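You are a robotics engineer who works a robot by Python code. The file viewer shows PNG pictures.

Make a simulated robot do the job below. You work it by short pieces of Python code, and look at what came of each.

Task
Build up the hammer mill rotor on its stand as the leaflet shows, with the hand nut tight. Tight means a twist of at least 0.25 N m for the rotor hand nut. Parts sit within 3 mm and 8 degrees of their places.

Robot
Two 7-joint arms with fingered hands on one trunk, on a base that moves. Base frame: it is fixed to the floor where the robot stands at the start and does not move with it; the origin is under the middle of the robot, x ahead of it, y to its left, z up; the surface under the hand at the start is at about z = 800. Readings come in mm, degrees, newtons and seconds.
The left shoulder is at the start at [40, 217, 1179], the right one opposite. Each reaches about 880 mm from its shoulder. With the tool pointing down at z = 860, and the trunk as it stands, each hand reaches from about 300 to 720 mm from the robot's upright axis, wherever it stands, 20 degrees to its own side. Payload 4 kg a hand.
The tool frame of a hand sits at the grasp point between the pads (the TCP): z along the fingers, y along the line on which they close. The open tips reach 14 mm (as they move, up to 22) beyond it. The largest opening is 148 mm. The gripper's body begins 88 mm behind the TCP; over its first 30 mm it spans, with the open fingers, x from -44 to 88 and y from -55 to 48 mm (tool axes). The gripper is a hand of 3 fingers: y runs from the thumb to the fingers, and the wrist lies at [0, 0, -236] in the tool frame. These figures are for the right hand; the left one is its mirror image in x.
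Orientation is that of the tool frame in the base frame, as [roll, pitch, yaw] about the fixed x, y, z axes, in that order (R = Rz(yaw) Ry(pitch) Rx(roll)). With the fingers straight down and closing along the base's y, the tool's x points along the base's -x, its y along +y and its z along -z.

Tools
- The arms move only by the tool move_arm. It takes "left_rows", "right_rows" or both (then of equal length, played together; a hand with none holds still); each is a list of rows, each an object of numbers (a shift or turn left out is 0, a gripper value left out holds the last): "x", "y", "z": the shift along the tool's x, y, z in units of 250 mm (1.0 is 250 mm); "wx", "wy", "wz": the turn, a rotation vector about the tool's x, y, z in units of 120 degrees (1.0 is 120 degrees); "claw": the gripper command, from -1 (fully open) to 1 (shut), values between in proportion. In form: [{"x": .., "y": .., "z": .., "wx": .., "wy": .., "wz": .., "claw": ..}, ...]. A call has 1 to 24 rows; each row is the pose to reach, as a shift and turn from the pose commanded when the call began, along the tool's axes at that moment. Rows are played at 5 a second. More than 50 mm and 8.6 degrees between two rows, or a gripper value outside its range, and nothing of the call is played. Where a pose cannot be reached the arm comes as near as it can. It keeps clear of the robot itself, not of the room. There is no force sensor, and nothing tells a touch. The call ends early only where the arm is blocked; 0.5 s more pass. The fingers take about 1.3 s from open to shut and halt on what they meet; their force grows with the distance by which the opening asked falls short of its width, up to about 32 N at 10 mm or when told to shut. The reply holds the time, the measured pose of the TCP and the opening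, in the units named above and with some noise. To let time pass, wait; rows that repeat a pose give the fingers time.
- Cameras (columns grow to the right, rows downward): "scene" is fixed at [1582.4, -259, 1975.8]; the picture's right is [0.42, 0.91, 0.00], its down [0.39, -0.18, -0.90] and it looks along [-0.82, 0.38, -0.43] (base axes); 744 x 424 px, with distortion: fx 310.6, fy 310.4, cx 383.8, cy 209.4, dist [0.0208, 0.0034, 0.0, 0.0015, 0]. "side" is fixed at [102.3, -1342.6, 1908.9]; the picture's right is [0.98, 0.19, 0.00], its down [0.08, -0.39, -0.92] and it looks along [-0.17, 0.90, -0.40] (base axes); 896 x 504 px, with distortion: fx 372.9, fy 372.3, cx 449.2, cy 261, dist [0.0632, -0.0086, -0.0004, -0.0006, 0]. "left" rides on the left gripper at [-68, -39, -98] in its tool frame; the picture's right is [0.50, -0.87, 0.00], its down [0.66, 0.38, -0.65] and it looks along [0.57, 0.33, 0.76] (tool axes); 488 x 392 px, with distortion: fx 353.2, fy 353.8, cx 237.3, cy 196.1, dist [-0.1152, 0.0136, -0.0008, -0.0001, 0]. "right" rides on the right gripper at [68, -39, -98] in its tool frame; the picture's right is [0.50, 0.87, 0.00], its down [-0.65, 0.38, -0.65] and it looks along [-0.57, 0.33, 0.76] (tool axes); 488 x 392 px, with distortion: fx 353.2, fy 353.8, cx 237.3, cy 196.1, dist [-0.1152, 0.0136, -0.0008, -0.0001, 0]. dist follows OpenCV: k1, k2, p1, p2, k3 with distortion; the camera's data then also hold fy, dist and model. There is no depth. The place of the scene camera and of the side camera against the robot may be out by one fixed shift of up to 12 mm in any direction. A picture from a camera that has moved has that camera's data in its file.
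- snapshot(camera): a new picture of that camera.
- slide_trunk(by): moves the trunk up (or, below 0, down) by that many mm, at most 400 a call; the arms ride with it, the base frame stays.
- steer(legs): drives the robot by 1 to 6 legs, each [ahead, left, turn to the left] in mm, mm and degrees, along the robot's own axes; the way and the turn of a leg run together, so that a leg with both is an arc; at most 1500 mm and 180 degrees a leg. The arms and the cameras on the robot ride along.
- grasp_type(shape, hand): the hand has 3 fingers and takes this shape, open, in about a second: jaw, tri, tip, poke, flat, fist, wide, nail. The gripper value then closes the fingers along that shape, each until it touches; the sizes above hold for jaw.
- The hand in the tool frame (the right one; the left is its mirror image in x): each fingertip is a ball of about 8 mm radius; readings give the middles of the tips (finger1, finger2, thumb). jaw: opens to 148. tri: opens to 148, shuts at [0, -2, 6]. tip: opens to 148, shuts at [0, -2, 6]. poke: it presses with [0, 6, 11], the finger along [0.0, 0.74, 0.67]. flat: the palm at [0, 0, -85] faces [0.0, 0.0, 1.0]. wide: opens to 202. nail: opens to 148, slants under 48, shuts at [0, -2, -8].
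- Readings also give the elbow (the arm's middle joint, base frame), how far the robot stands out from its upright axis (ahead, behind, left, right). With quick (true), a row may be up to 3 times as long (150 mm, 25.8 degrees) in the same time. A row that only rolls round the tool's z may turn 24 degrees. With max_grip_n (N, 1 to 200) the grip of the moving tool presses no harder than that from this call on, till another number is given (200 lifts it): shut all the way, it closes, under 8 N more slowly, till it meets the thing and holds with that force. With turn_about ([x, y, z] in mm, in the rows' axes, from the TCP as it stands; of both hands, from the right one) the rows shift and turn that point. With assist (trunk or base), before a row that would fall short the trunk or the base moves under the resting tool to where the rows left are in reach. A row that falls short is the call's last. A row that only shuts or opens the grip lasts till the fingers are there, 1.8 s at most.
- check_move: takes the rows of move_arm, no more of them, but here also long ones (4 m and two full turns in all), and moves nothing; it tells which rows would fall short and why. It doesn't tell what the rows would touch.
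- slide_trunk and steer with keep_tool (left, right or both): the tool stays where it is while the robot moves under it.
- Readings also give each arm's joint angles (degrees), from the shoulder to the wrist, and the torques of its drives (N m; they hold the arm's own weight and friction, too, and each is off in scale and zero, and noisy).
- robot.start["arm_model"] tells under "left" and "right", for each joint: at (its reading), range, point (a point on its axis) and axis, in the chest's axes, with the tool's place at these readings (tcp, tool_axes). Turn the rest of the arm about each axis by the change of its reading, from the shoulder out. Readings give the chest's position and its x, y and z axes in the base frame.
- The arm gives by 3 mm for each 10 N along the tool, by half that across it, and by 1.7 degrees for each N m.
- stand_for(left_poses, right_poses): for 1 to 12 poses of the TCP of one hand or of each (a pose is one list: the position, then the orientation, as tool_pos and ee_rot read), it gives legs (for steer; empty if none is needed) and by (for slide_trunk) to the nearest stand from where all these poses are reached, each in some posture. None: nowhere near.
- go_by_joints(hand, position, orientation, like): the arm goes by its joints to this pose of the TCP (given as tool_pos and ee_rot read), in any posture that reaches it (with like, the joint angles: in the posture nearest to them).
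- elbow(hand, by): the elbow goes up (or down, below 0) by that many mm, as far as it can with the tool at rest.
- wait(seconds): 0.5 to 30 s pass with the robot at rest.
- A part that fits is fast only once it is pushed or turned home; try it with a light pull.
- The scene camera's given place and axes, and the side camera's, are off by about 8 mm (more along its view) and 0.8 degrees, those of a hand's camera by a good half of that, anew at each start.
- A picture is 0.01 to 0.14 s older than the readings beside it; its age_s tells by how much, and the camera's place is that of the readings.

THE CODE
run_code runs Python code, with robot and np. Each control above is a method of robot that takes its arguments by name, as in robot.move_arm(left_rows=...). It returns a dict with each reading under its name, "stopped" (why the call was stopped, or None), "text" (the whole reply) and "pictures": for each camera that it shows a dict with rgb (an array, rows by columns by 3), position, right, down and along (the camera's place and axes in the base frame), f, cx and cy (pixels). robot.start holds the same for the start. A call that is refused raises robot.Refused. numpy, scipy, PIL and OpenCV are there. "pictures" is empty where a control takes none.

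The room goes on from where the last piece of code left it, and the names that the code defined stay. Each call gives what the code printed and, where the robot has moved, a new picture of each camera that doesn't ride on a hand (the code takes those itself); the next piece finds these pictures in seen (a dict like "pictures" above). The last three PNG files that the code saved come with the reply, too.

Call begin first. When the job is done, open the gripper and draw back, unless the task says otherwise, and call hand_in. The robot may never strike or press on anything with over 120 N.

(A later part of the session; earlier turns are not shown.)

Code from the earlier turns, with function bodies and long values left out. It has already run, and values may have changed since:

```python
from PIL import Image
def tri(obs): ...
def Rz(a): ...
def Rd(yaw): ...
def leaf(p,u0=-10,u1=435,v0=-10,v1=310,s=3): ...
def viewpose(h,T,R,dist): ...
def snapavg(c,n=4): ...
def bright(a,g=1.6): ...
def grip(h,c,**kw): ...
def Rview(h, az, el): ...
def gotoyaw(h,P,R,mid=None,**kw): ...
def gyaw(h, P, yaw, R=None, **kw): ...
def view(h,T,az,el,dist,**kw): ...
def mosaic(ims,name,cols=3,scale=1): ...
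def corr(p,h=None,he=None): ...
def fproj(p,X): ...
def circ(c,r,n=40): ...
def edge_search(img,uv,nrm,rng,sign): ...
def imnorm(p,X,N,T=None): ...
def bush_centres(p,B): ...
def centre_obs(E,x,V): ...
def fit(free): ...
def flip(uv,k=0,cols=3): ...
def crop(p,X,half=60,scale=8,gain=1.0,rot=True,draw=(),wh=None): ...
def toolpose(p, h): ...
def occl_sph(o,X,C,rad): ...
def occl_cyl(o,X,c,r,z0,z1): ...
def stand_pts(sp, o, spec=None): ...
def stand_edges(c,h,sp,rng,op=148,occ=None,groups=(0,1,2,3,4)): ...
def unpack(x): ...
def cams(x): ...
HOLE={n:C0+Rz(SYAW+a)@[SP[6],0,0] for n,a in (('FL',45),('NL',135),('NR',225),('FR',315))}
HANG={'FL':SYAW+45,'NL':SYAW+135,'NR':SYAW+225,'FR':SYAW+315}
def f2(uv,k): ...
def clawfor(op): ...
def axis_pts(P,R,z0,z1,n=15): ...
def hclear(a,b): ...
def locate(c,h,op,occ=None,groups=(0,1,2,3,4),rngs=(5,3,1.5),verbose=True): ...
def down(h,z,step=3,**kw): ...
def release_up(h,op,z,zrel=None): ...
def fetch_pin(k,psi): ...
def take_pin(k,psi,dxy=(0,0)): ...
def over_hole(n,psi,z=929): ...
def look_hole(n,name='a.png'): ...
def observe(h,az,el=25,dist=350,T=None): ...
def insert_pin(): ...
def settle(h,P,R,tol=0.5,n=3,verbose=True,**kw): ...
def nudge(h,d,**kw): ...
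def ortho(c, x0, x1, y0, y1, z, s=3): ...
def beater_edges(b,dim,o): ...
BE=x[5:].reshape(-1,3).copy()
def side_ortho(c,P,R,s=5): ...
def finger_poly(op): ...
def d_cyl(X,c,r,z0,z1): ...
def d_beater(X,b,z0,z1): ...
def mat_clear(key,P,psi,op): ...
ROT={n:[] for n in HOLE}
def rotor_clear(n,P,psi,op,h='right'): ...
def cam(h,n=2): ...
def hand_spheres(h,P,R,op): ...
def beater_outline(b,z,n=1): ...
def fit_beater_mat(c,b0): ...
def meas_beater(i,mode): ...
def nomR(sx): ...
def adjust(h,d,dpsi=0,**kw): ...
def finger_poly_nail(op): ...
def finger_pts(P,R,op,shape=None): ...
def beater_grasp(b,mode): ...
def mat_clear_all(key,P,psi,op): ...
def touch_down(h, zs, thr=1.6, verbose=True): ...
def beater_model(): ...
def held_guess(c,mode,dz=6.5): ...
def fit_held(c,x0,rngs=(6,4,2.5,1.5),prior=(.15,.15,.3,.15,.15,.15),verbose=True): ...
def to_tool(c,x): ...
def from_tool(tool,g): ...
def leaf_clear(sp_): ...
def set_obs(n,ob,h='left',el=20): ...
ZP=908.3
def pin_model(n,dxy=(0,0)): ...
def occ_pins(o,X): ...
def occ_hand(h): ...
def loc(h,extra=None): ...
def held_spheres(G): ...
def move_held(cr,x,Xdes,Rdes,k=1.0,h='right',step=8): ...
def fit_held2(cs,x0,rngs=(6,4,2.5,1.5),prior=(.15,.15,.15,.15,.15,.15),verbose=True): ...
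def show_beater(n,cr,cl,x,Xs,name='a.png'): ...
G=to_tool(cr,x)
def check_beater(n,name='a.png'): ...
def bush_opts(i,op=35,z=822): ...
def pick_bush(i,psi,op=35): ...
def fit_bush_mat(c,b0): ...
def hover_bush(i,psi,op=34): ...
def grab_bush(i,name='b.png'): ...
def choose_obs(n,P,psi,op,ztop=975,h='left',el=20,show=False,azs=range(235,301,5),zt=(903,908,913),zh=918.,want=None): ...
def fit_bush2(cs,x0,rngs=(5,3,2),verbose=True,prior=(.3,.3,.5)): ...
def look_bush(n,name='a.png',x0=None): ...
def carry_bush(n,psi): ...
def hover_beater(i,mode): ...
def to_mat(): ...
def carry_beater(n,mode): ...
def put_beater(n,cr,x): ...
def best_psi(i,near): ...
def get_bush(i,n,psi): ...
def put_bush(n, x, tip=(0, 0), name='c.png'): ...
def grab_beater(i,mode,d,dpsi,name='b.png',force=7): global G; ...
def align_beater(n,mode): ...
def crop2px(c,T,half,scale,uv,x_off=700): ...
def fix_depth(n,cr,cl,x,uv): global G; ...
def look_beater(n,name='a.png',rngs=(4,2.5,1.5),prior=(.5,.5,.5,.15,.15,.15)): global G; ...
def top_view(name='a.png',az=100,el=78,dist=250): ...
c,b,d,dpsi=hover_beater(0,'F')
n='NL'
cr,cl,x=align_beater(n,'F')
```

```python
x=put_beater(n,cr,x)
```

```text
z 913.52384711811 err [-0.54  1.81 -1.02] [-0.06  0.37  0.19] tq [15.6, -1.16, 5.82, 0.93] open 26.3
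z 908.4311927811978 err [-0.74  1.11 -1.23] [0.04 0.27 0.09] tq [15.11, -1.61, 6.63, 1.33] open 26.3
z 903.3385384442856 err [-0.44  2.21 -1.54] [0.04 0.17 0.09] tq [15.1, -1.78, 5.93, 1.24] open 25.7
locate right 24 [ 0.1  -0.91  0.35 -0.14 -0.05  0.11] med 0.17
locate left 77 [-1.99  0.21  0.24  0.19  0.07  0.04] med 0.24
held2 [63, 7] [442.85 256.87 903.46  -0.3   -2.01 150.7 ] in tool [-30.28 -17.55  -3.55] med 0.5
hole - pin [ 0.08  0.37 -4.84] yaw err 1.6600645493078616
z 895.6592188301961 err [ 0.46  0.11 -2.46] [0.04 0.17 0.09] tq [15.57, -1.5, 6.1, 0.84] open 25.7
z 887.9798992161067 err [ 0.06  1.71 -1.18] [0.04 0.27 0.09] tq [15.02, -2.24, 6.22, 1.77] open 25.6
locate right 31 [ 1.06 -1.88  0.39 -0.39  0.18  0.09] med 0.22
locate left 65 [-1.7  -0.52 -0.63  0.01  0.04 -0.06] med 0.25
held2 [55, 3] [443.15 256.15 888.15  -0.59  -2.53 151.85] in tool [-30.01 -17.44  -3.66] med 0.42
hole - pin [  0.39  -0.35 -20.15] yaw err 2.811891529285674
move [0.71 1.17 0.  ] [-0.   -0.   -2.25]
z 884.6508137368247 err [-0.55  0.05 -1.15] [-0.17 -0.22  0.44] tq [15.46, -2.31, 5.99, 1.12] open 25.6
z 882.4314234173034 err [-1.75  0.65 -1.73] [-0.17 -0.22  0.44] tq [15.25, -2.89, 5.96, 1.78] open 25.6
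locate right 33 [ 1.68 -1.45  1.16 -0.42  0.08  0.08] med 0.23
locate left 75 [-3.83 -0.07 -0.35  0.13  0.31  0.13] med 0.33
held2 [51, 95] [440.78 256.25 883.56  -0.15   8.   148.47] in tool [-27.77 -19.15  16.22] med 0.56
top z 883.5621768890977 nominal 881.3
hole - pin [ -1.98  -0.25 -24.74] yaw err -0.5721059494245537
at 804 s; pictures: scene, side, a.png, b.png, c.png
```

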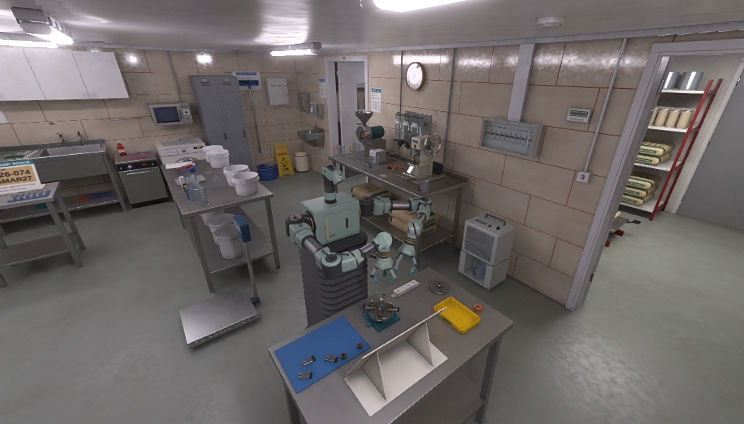

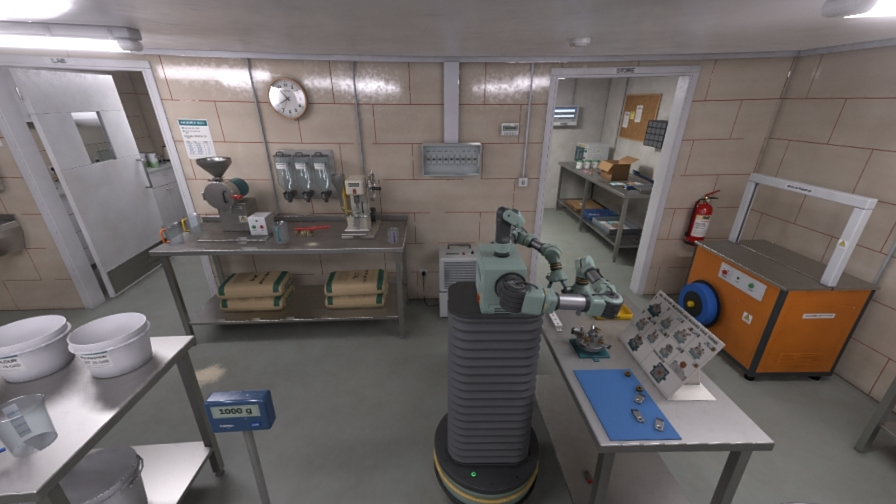

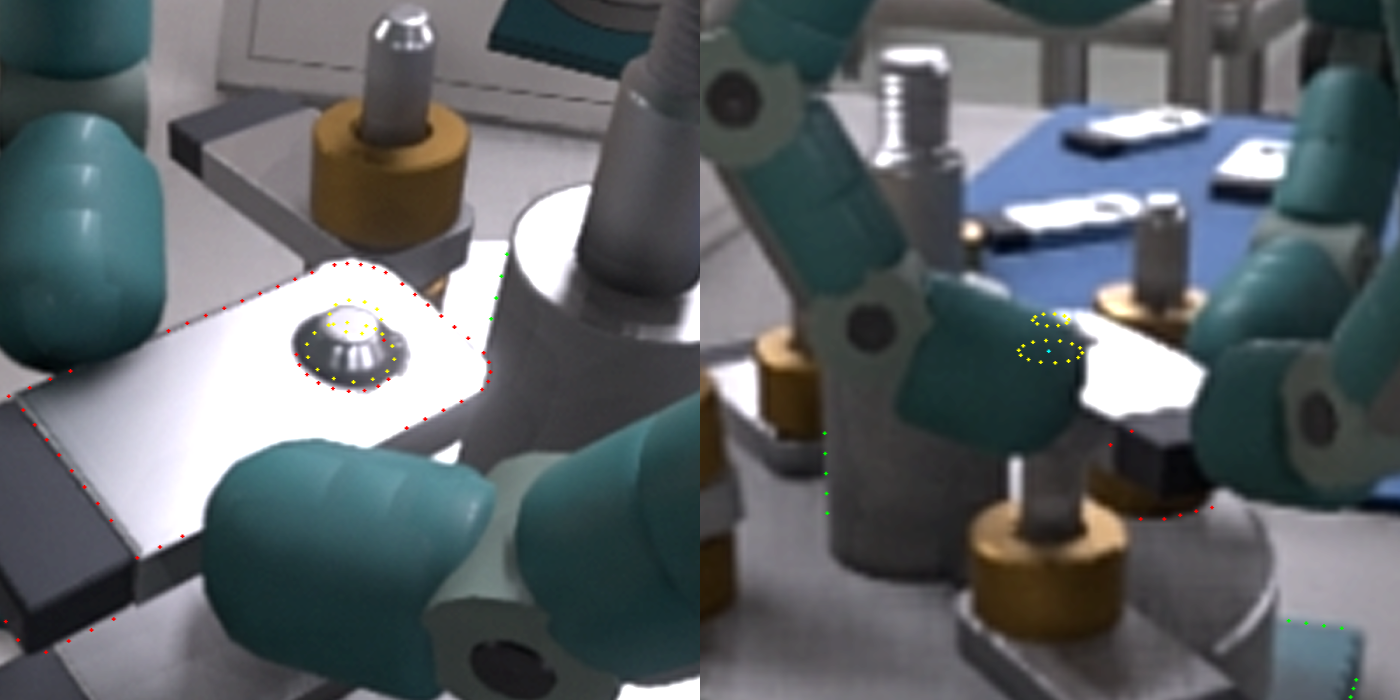

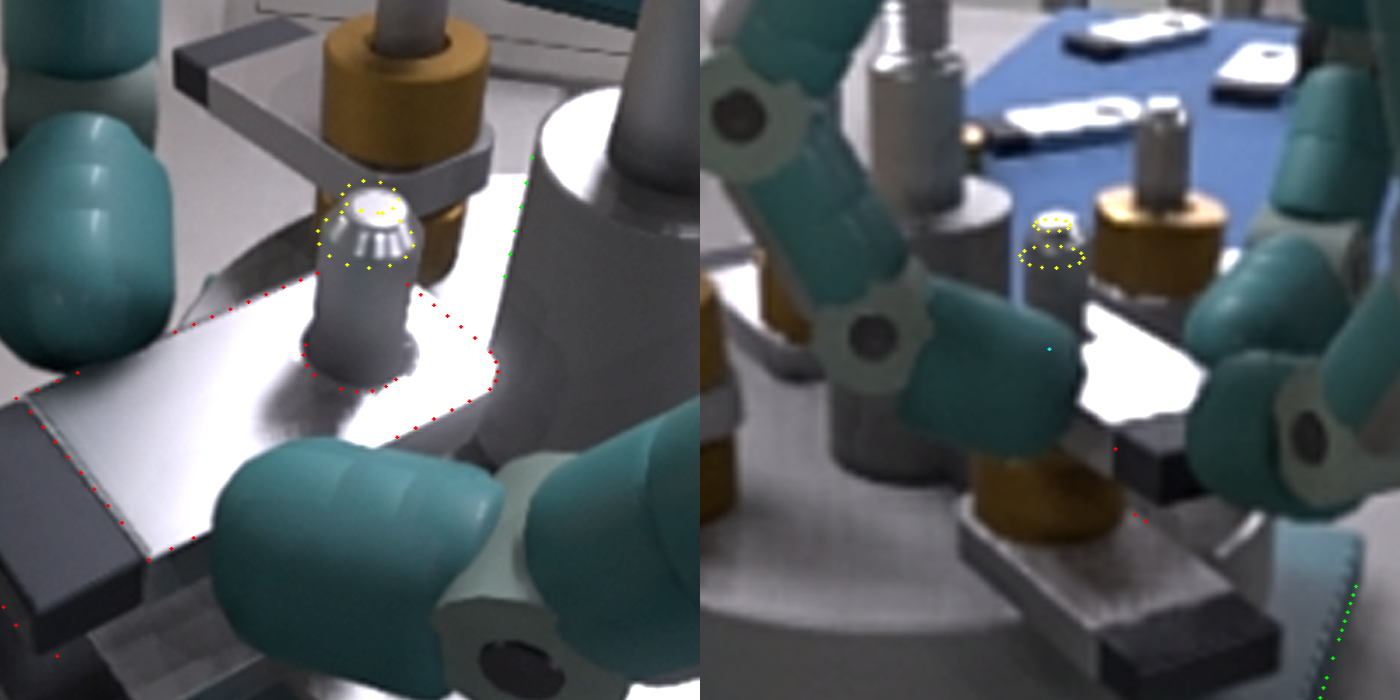

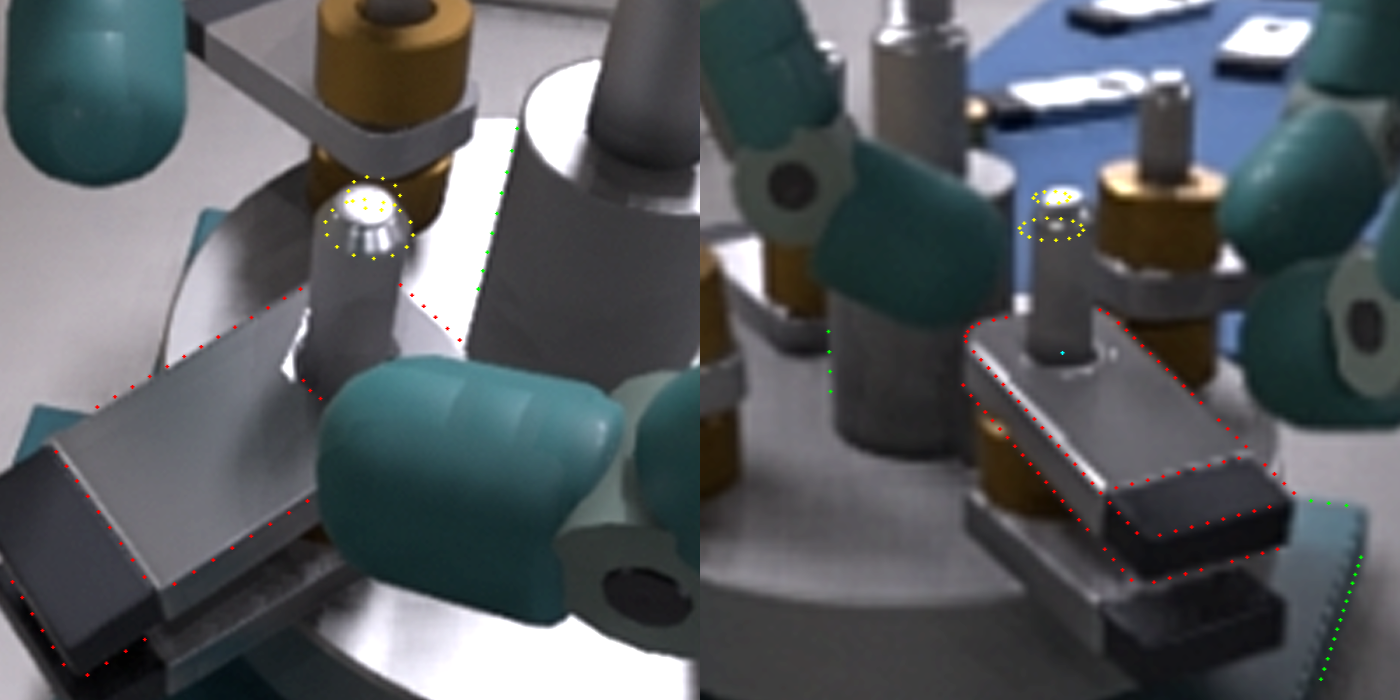

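```python
to_mat()
c,b,d,dpsi=hover_beater(3,'T')
P,psi=beater_grasp(b,'T'); F=finger_pts(np.r_[P[:2],806],Rd(psi),47,'nail'); F=F[F[:,2]<825]
dr=[(beater_outline(b,813),(255,0,0)),(beater_outline(BE[2],813),(255,0,0)),(F,(255,255,0))]
Image.fromarray(crop(c,[244,196],wh=(244,196),scale=2,gain=1.3,draw=dr)).save('c.png')
```

```text
room [(1.3, ('be', 2))]
right at [ 595.4 -149.6  837.9] [-179.9    0.    12.3] err [ 0.92  0.69 -2.1 ] [0.1  0.02 0.12] open 47.5 q [  87.   54. -113.   89. -113.   76.  -76.]
beater fit 24 [-2.41  0.14 -0.35] med 0.07
shift [-2.8  0.9  0. ] turn -0.5538840216830749
at 815 s; pictures: scene, side, c.png
```

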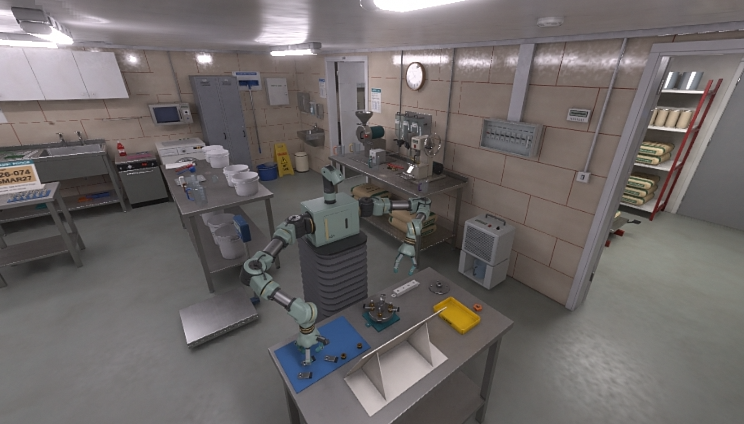

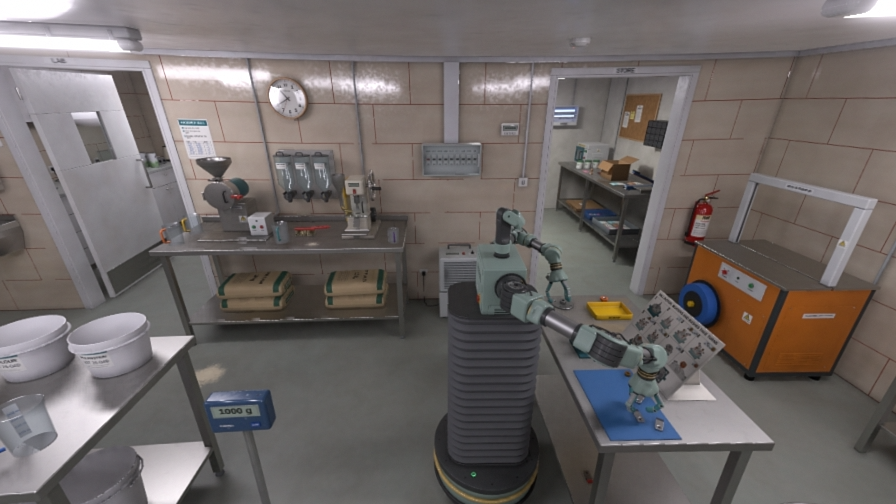

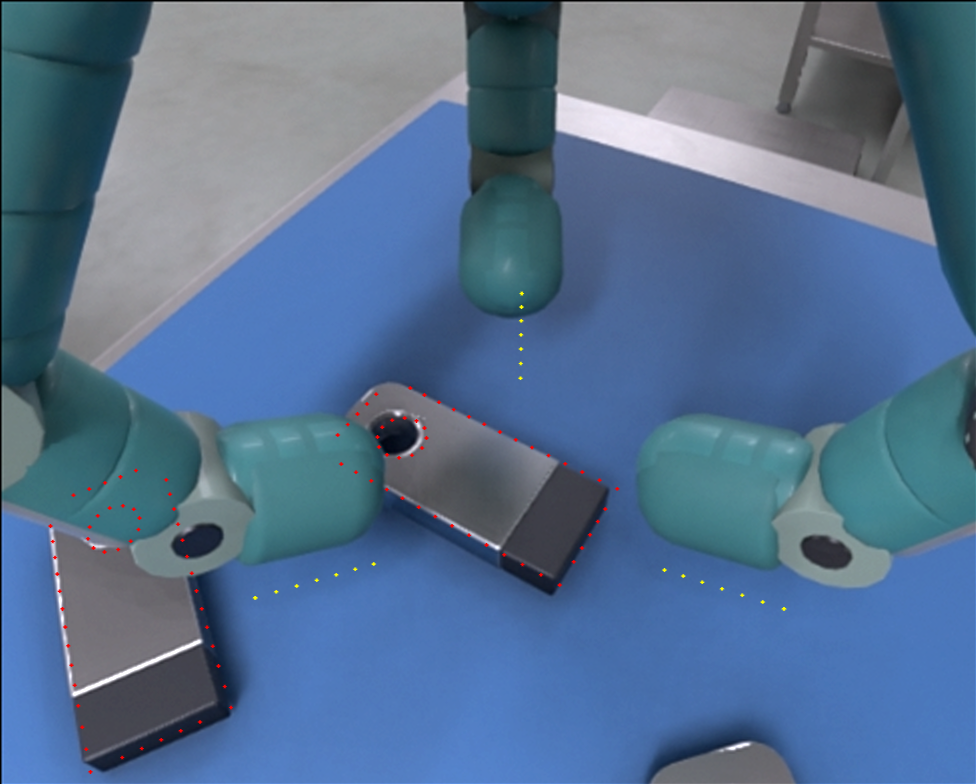

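```python
grab_beater(3,'T',d,dpsi,force=5)
n='FR'; cr,cl,x=align_beater(n,'T')
```

```text
z 818 ez -1.2 [13.66, 0.79, 6.3, -0.63]
z 810 ez -1.9 [14.4, 1.33, 5.83, 0.19]
z 806.5 ez 0.1 [13.19, 0.65, 5.53, -1.06]
z 804.0 ez 0.8 [12.02, 0.39, 4.18, -0.62]
34.1 [[20.2, 11.4, -9.8], [-19.5, 11.9, -9.1], [0.8, -23.3, -9.4]]
held 66 [ 599.59 -182.31  811.82    0.5     1.65  102.99] in tool [-1.78 33.28 -6.91] med 0.25
z 819 err [ 1.02  0.98 -2.1 ] [0.18 0.14 0.17] tq [15.13, 0.98, 6.05, -0.54] open 26.9
26.6 [[19.5, 9.7, -8.0], [-19.0, 10.6, -7.9], [-0.2, -20.2, -9.1]]
held 63 [ 597.86 -183.73  821.24    0.05   -4.73  103.33] in tool [-1.49 33.59 -3.18] med 0.26
room [(26.7, 'buFL'), (26.7, 'buNR'), (30.6, 'beFL')]
[(254, 295, 280, 0, 60, 188), (259, 290, 280, 0, 56, 175), (264, 285, 280, 0, 51, 161), (264, 300, 295, 0, 78, 210)]
left at [459.  344.  951.9] [164.5 -25.2 -31.3] err [-1.86  2.17 -1.53] [-0.02 -0.23  0.27] open 89.7 q [  79.   51.  -87.  114. -110.   69.   84.]
right at [547.4 195.3 925.9] [ 179.9    0.1 -120.9] err [-1.29  2.35 -0.1 ] [0.14 0.03 0.06] open 25.5 q [  85.   14.  -92.   84. -127.  103.   80.]
locate right 21 [-0.56 -0.27  1.36  0.   -0.15  0.03] med 0.22
locate left 51 [-0.71 -0.11  1.32 -0.06 -0.04  0.08] med 0.2
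held2 [38, 56] [521.36 211.38 928.86   1.34  -7.37 -29.03] in tool [ 0.34 32.72 -3.81] med 0.53
hole - pin [-1.35  2.84 20.56] yaw err 1.9321099379384918
move [  0.16  -3.6  -10.08] [ 2.15  5.99 -2.02]
locate right 29 [ 0.14 -0.84  1.5   0.04 -0.06 -0.07] med 0.13
locate left 50 [-0.82 -0.19  1.7  -0.03 -0.03  0.11] med 0.18
held2 [35, 69] [522.36 207.91 920.09   0.58  -5.49 -33.18] in tool [-0.3  32.31 -2.51] med 0.68
hole - pin [-0.35 -0.63 11.79] yaw err -2.218399293960374
at 835 s; pictures: scene, side, b.png, a.png
```

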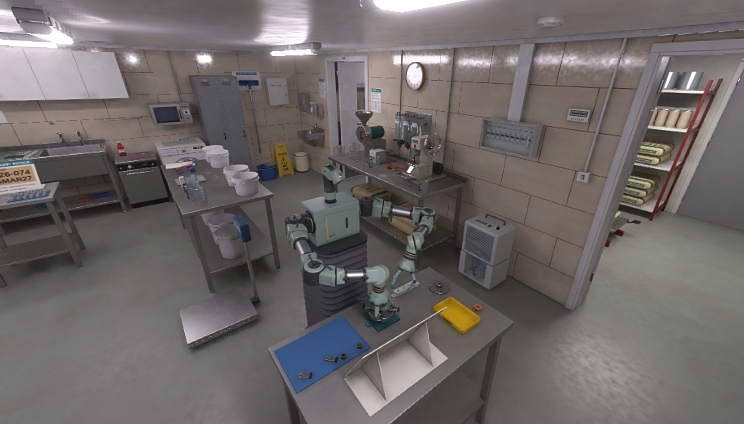

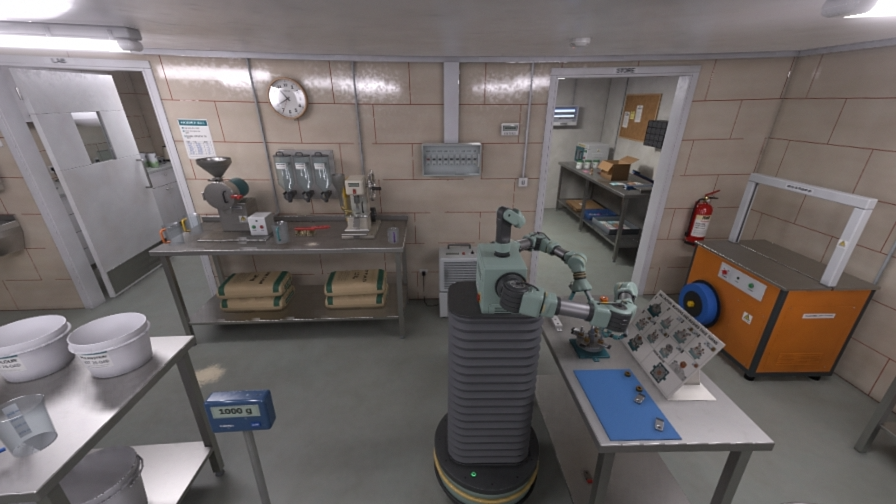

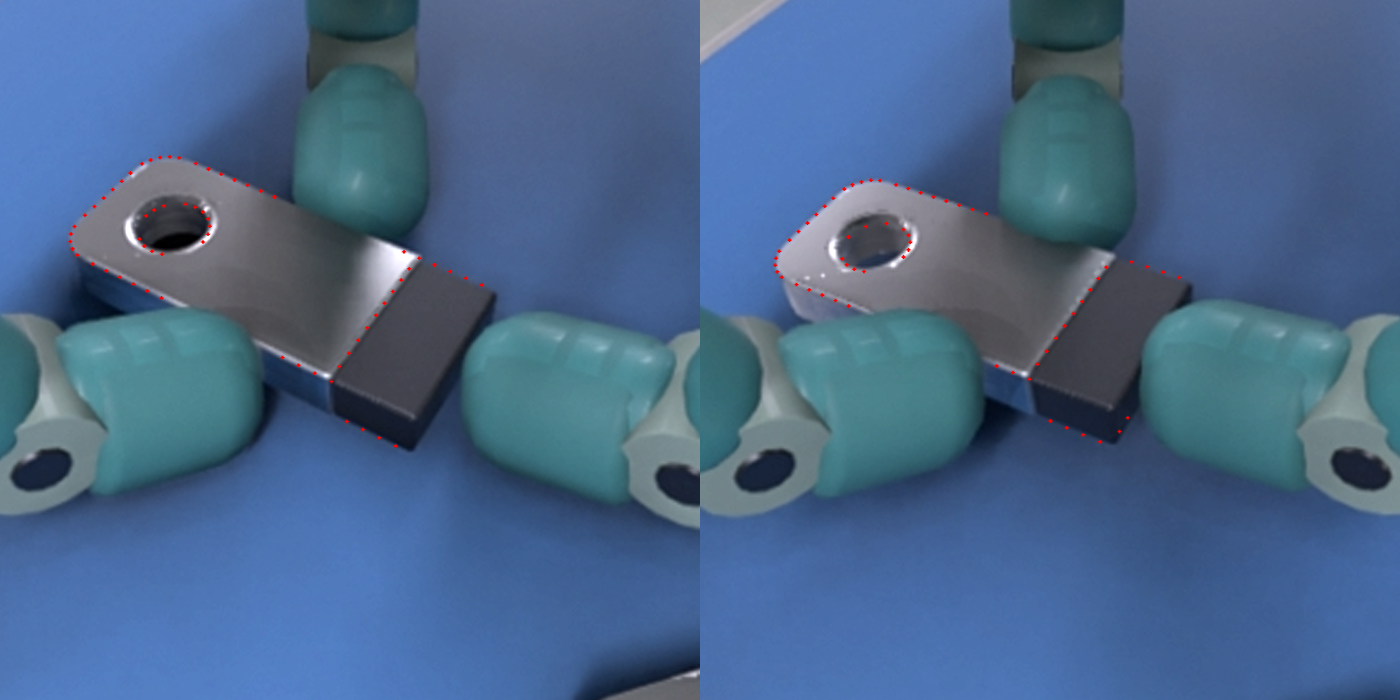

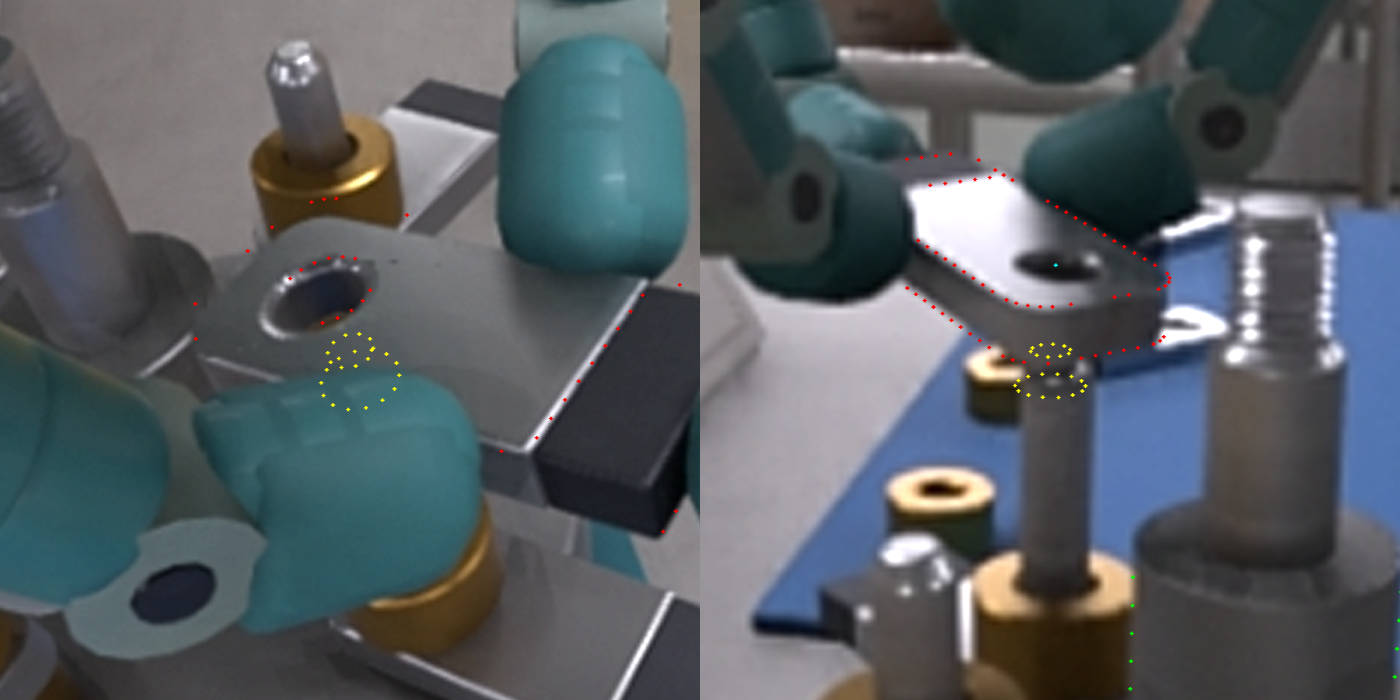

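```python
def fix_hole(n,cr,cl,x,uvr,uvl,dpitch=0):
    global G
    T=np.r_[HOLE[n][:2],min(x[2],ZP)]
    X,e=tri([(cr,crop2px(cr,T,100,3.5,uvr,0)),(cl,crop2px(cl,T,58.34,6,uvl))]); print('tri',X-HOLE[n]-[0,0,ZP],e)
    x0=x.copy(); x0[:3]=X; x0[4]+=dpitch
    x,Xs=fit_held2([cr,cl],x0,(3,2,1.5),(2,2,2,.1,.1,.1)); G=to_tool(cr,x); show_beater(n,cr,cl,x,Xs,'b.png'); return x
x=fix_hole(n,cr,cl,x,(319,296),(1058,263),-3)
move_held(cr,x,HOLE[n]+[-0.8,-0.4,ZP+13],Rz(HANG[n]),0.8)
cr,cl,x=look_beater(n,prior=(1,1,1,.15,.15,.15))
```

```text
tri [-0.24 -2.51 11.49] [array([-0.7,  0.3]), array([-0.4, -0. ])]
held2 [61, 70] [521.85 206.74 919.47  -0.41  -6.46 -31.84] in tool [ 0.95 32.03 -1.89] med 0.6
hole - pin [-0.86 -1.81 11.17] yaw err -0.8788363352339843
move [-0.19  2.18 -0.99] [2.97 4.24 0.9 ]
locate right 27 [ 0.9   0.47  1.65 -0.08  0.03 -0.  ] med 0.1
locate left 52 [-0.79 -0.24  1.51 -0.05 -0.03  0.1 ] med 0.18
held2 [56, 68] [522.23 207.71 921.53  -0.48  -1.22 -29.27] in tool [ 1.25 31.82 -2.08] med 0.46
hole - pin [-0.48 -0.83 13.23] yaw err 1.686448392682621
at 837 s; pictures: scene, side, b.png, a.png
```

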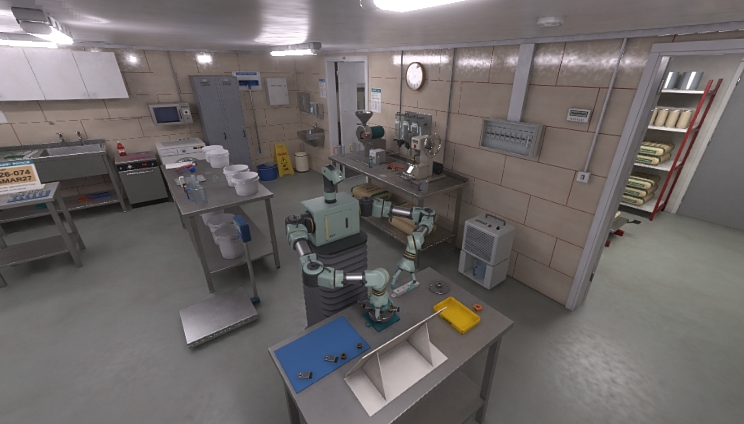

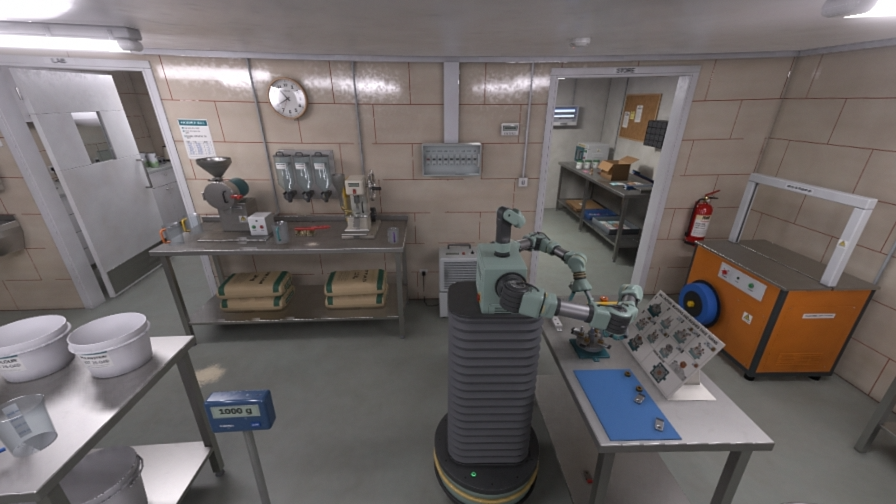

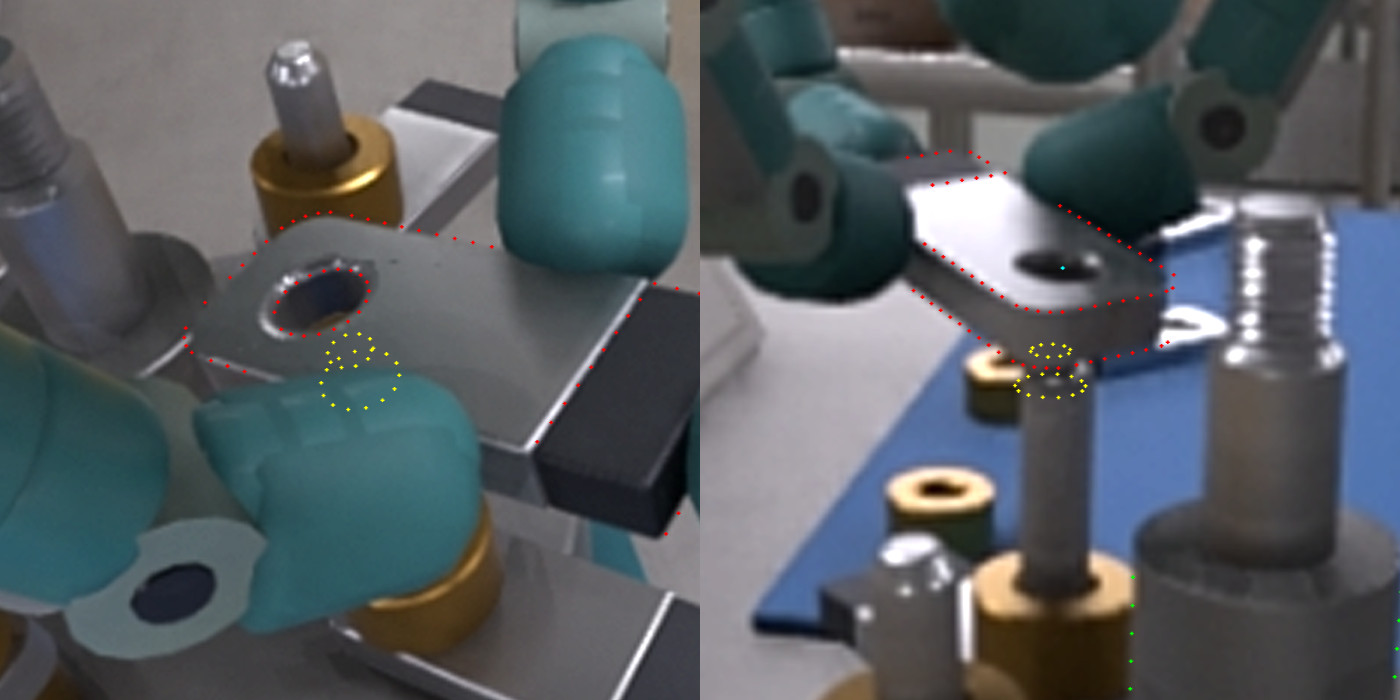

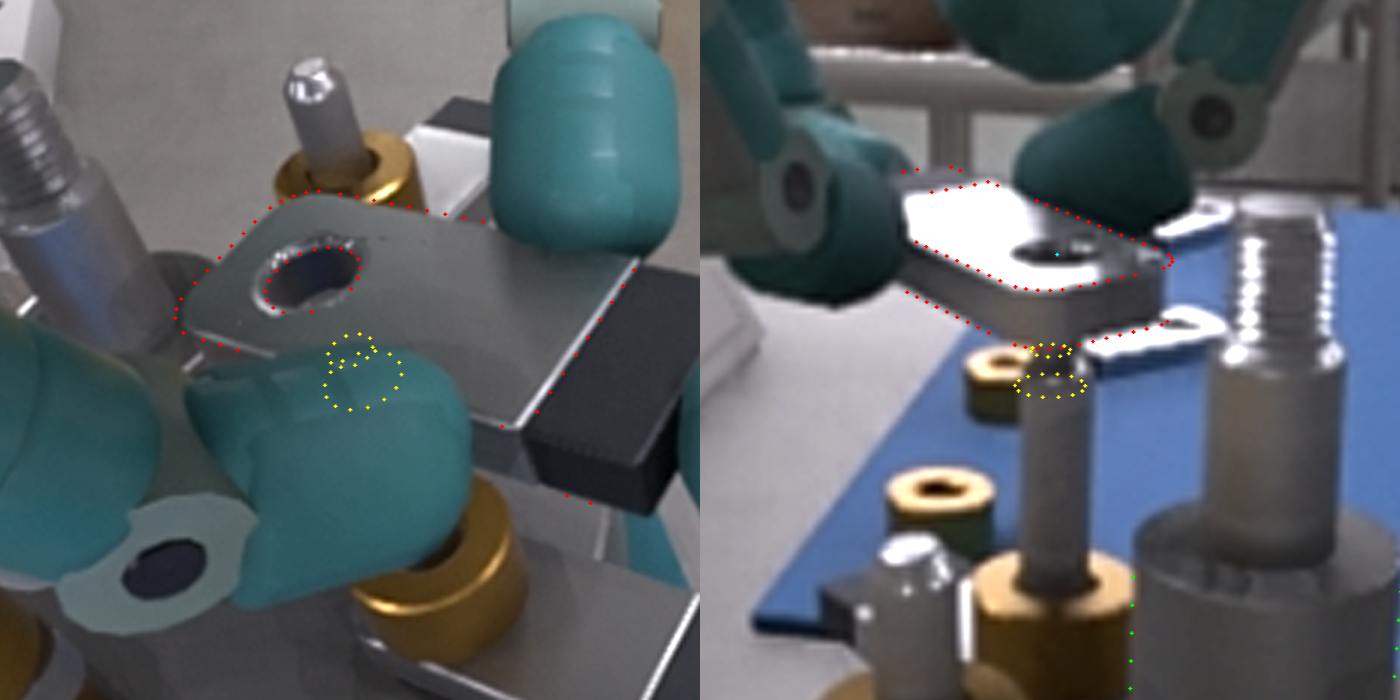

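```python
x=np.array(x); x[0]+=0.5; x[1]+=0.3
x=put_beater(n,cr,x)
print(ROT)
```

```text
z 908.83149307451 err [-0.64 -0.16  0.07] [-0.16  0.11  0.29] tq [18.57, 0.43, 6.26, 0.48] open 25.7
z 904.2623912730049 err [-0.44  1.14  0.24] [-0.16  0.11  0.29] tq [17.97, -0.16, 5.75, 1.08] open 25.6
z 899.6932894715 err [-0.04 -0.36 -0.19] [-0.16  0.11  0.29] tq [17.66, -0.47, 5.28, 1.07] open 25.7
locate right 34 [ 0.99 -1.25  0.99  0.    0.06  0.02] med 0.13
locate left 51 [-0.61 -0.1   1.46 -0.03 -0.09  0.1 ] med 0.22
held2 [50, 71] [522.49 207.63 906.97   0.41  -0.32 -29.51] in tool [ 1.12 32.04 -2.62] med 0.36
hole - pin [-0.22 -0.91 -1.33] yaw err 1.4459070726657046
z 890.255870855887 err [ 0.66  1.44 -0.56] [-0.11  0.19  0.29] tq [18.2, -0.79, 6.55, 0.93] open 25.7
z 880.8184522402739 err [-0.54  0.64 -0.12] [-0.16  0.11  0.29] tq [18.66, -0.78, 6.28, 0.56] open 26.2
locate right 46 [-1.2  -0.04  1.4  -0.17  0.08  0.01] med 0.19
locate left 51 [-0.82 -0.35  2.05 -0.02 -0.08  0.24] med 0.2
held2 [39, 43] [521.6  208.96 886.81  -0.46  -1.16 -29.94] in tool [ 1.01 32.17 -1.38] med 0.4
hole - pin [ -1.11   0.42 -21.49] yaw err 1.0238148865185508
z 878.2912415740466 err [-0.34  0.04 -0.79] [-0.16  0.11  0.29] tq [18.82, -0.09, 5.99, 0.71] open 25.2
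z 876.6064344632284 err [0.36 0.84 0.09] [-0.16  0.11  0.19] tq [18.7, -1.67, 5.94, 0.51] open 25.2
locate right 50 [-0.4   0.81  1.51 -0.07  0.09  0.12] med 0.12
locate left 49 [-0.76 -0.13  1.67 -0.04 -0.05  0.1 ] med 0.16
held2 [45, 65] [522.61 208.62 883.33  -0.02   7.34 327.23] in tool [ 0.71 27.63 17.21] med 0.41
top z 883.3282316905437 nominal 881.3
hole - pin [ -0.1    0.08 -24.97] yaw err -1.8088953041275317
{'FL': ['bu', 'be', 'bu'], 'NL': ['be', 'bu', 'be'], 'NR': ['bu', 'be', 'bu'], 'FR': ['be', 'bu', 'be']}
at 850 s; pictures: scene, side, a.png, b.png, c.png
```

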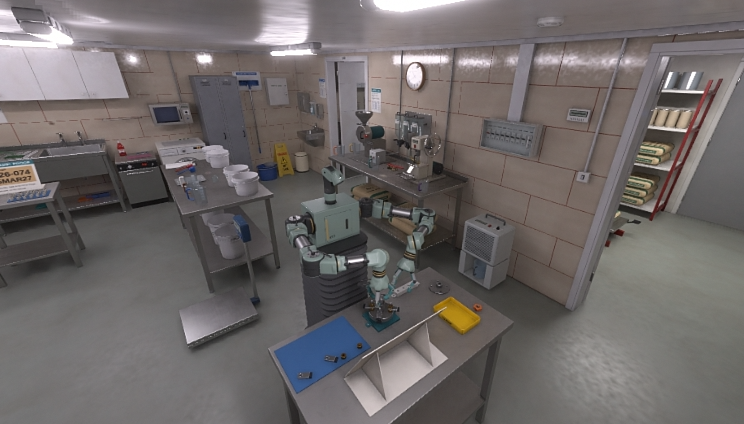

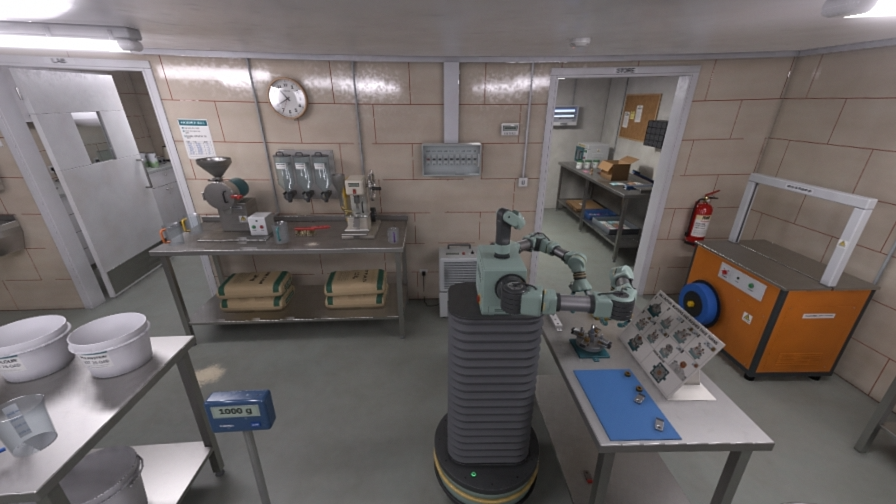

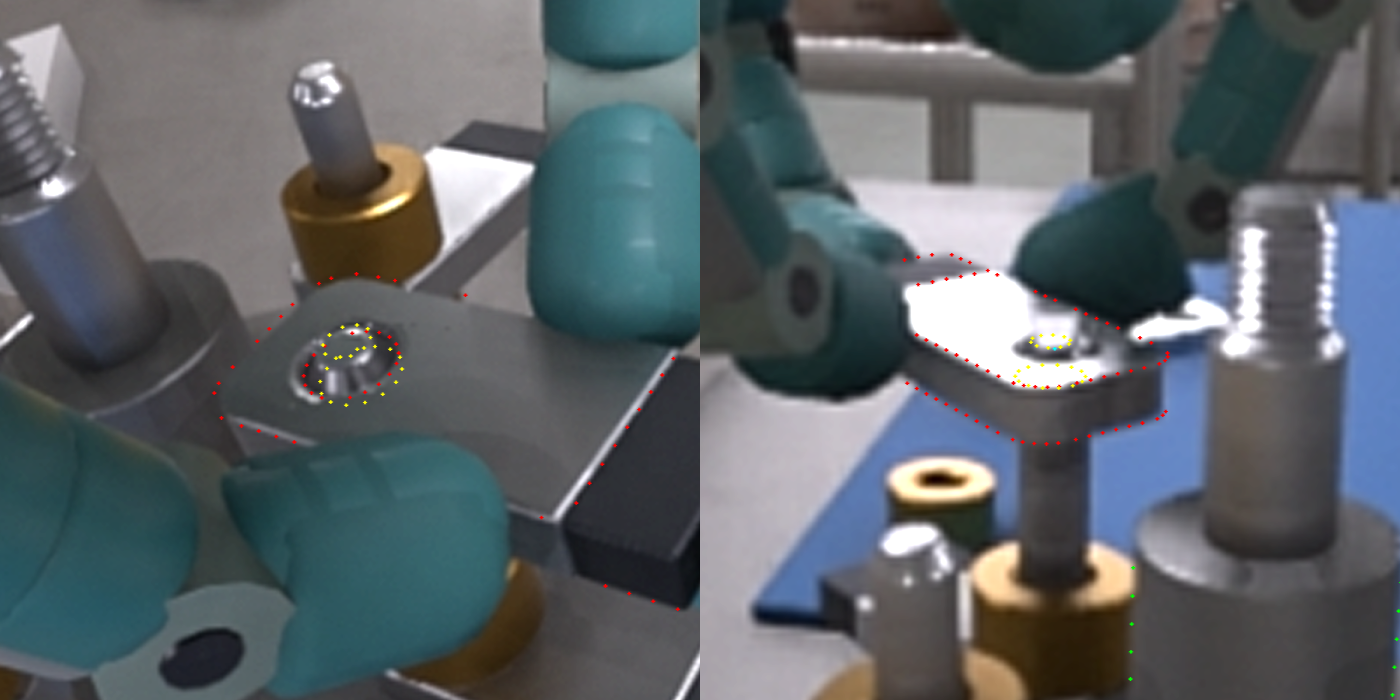

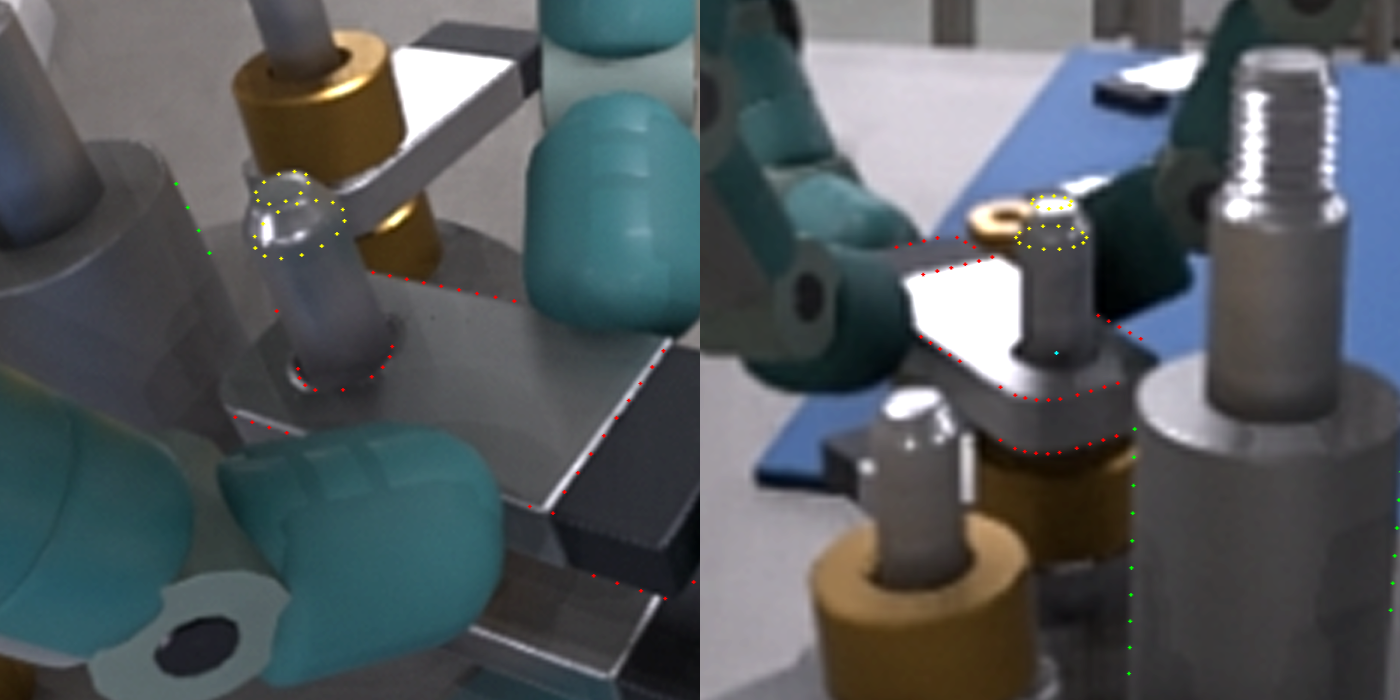

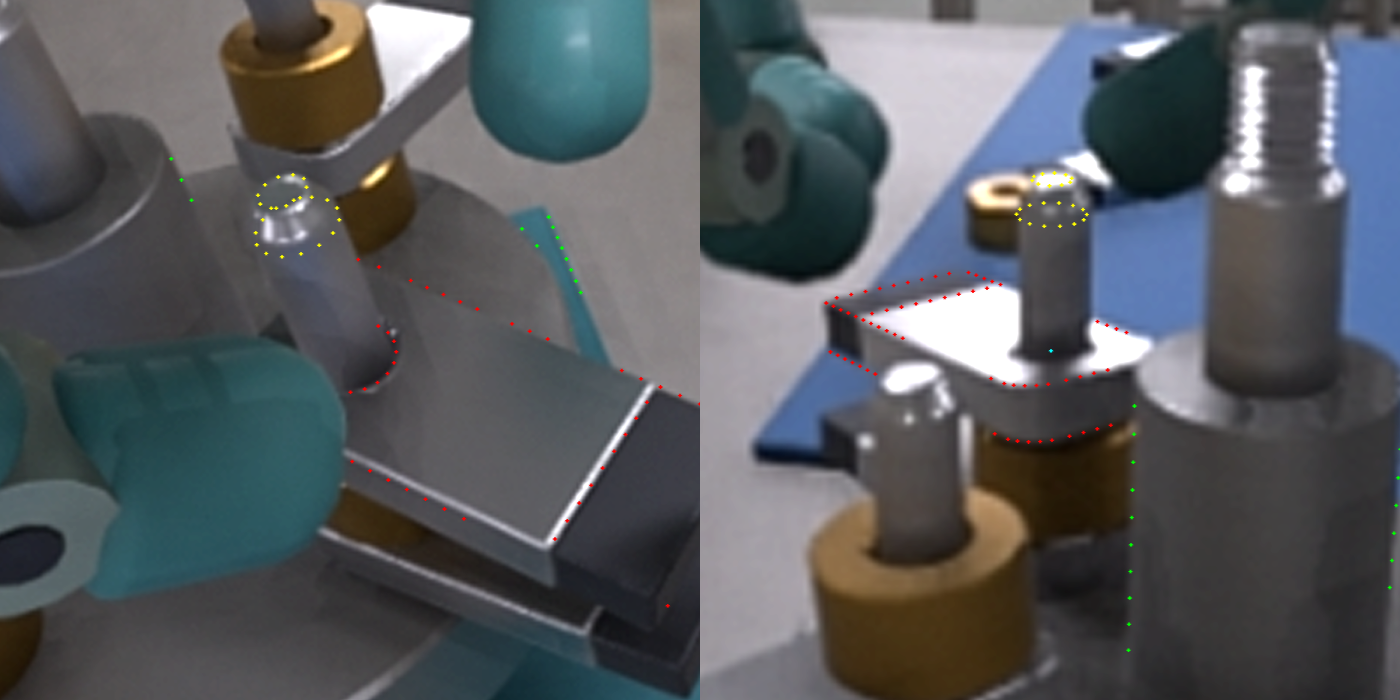

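```python
n='NL'
cr,cl,x=get_bush(5,n,-1)
```

```text
[(55, 10.4), (50, 8.5), (60, 8.5)]
right at [637.7 -14.6 853.8] [-179.9   -0.1 -125.1] err [ 0.31  1.31 -2.2 ] [-0.14 -0.02 -0.1 ] open 34.0 q [  79.   36.  -94.   77. -124.   93.   61.]
bush fit 48 [ 2.21 -1.92] med 0.17
shift [ 0.1  -2.86  0.  ]
z 835 err [ 0.52  1.07 -0.3 ] [-0.08  0.06 -0.1 ] tq [17.37, 0.35, 6.11, 0.19] open 34.0
z 826 err [ 0.72  1.57 -1.5 ] [-0.14 -0.02 -0.1 ] tq [17.15, 0.62, 5.56, 0.44] open 34.0
z 821.5 err [-0.58  0.67 -0.6 ] [-0.08  0.06 -0.1 ] tq [15.15, 0.7, 4.96, 0.35] open 34.1
21.0 [[14.5, 8.9, 4.6], [-15.4, 8.0, 4.3], [-0.2, -15.9, 5.1]]
z 836 err [ 0.82  1.27 -2.3 ] [-0.14 -0.02 -0.1 ] tq [18.18, 0.83, 5.98, -0.01] open 20.8
[[14.5, 8.9, 4.6], [-15.4, 8.0, 4.3], [-0.2, -15.9, 5.1]]
room [(14.4, 'shaft'), (16.0, 'pinFL'), (16.0, 'pinNR')]
[(221, 290, 280, 0, 40, 251), (222, 285, 280, 0, 41, 238), (223, 280, 280, 0, 41, 225), (225, 275, 280, 0, 40, 211)]
left at [391.5 396.4 952.4] [164.3 -25.2 -36.3] err [-1.27  1.73 -1.03] [-0.19 -0.12  0.18] open 89.7 q [  79.   64.  -88.  121. -104.   70.   72.]
right at [441.9 258.3 932.6] [-179.9    0.2  178.9] err [-0.86  1.8  -0.4 ] [-0.1 -0.2 -0.1] open 21.0 q [  79.    5.  -85.   96. -140.  116.  154.]
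locate right 9 [ 0.9  -0.23 -0.5   0.21  0.27 -0.1 ] med 0.25
locate left 64 [-0.54  0.21  1.19 -0.01 -0.03  0.1 ] med 0.15
bush2 [40, 8] [445.03 258.85 928.85] in tool [-2.26  1.36  2.85] med 0.3
bush - pin [ 2.27  2.36 20.55]
at 872 s; pictures: scene, side, b.png, a.png
```

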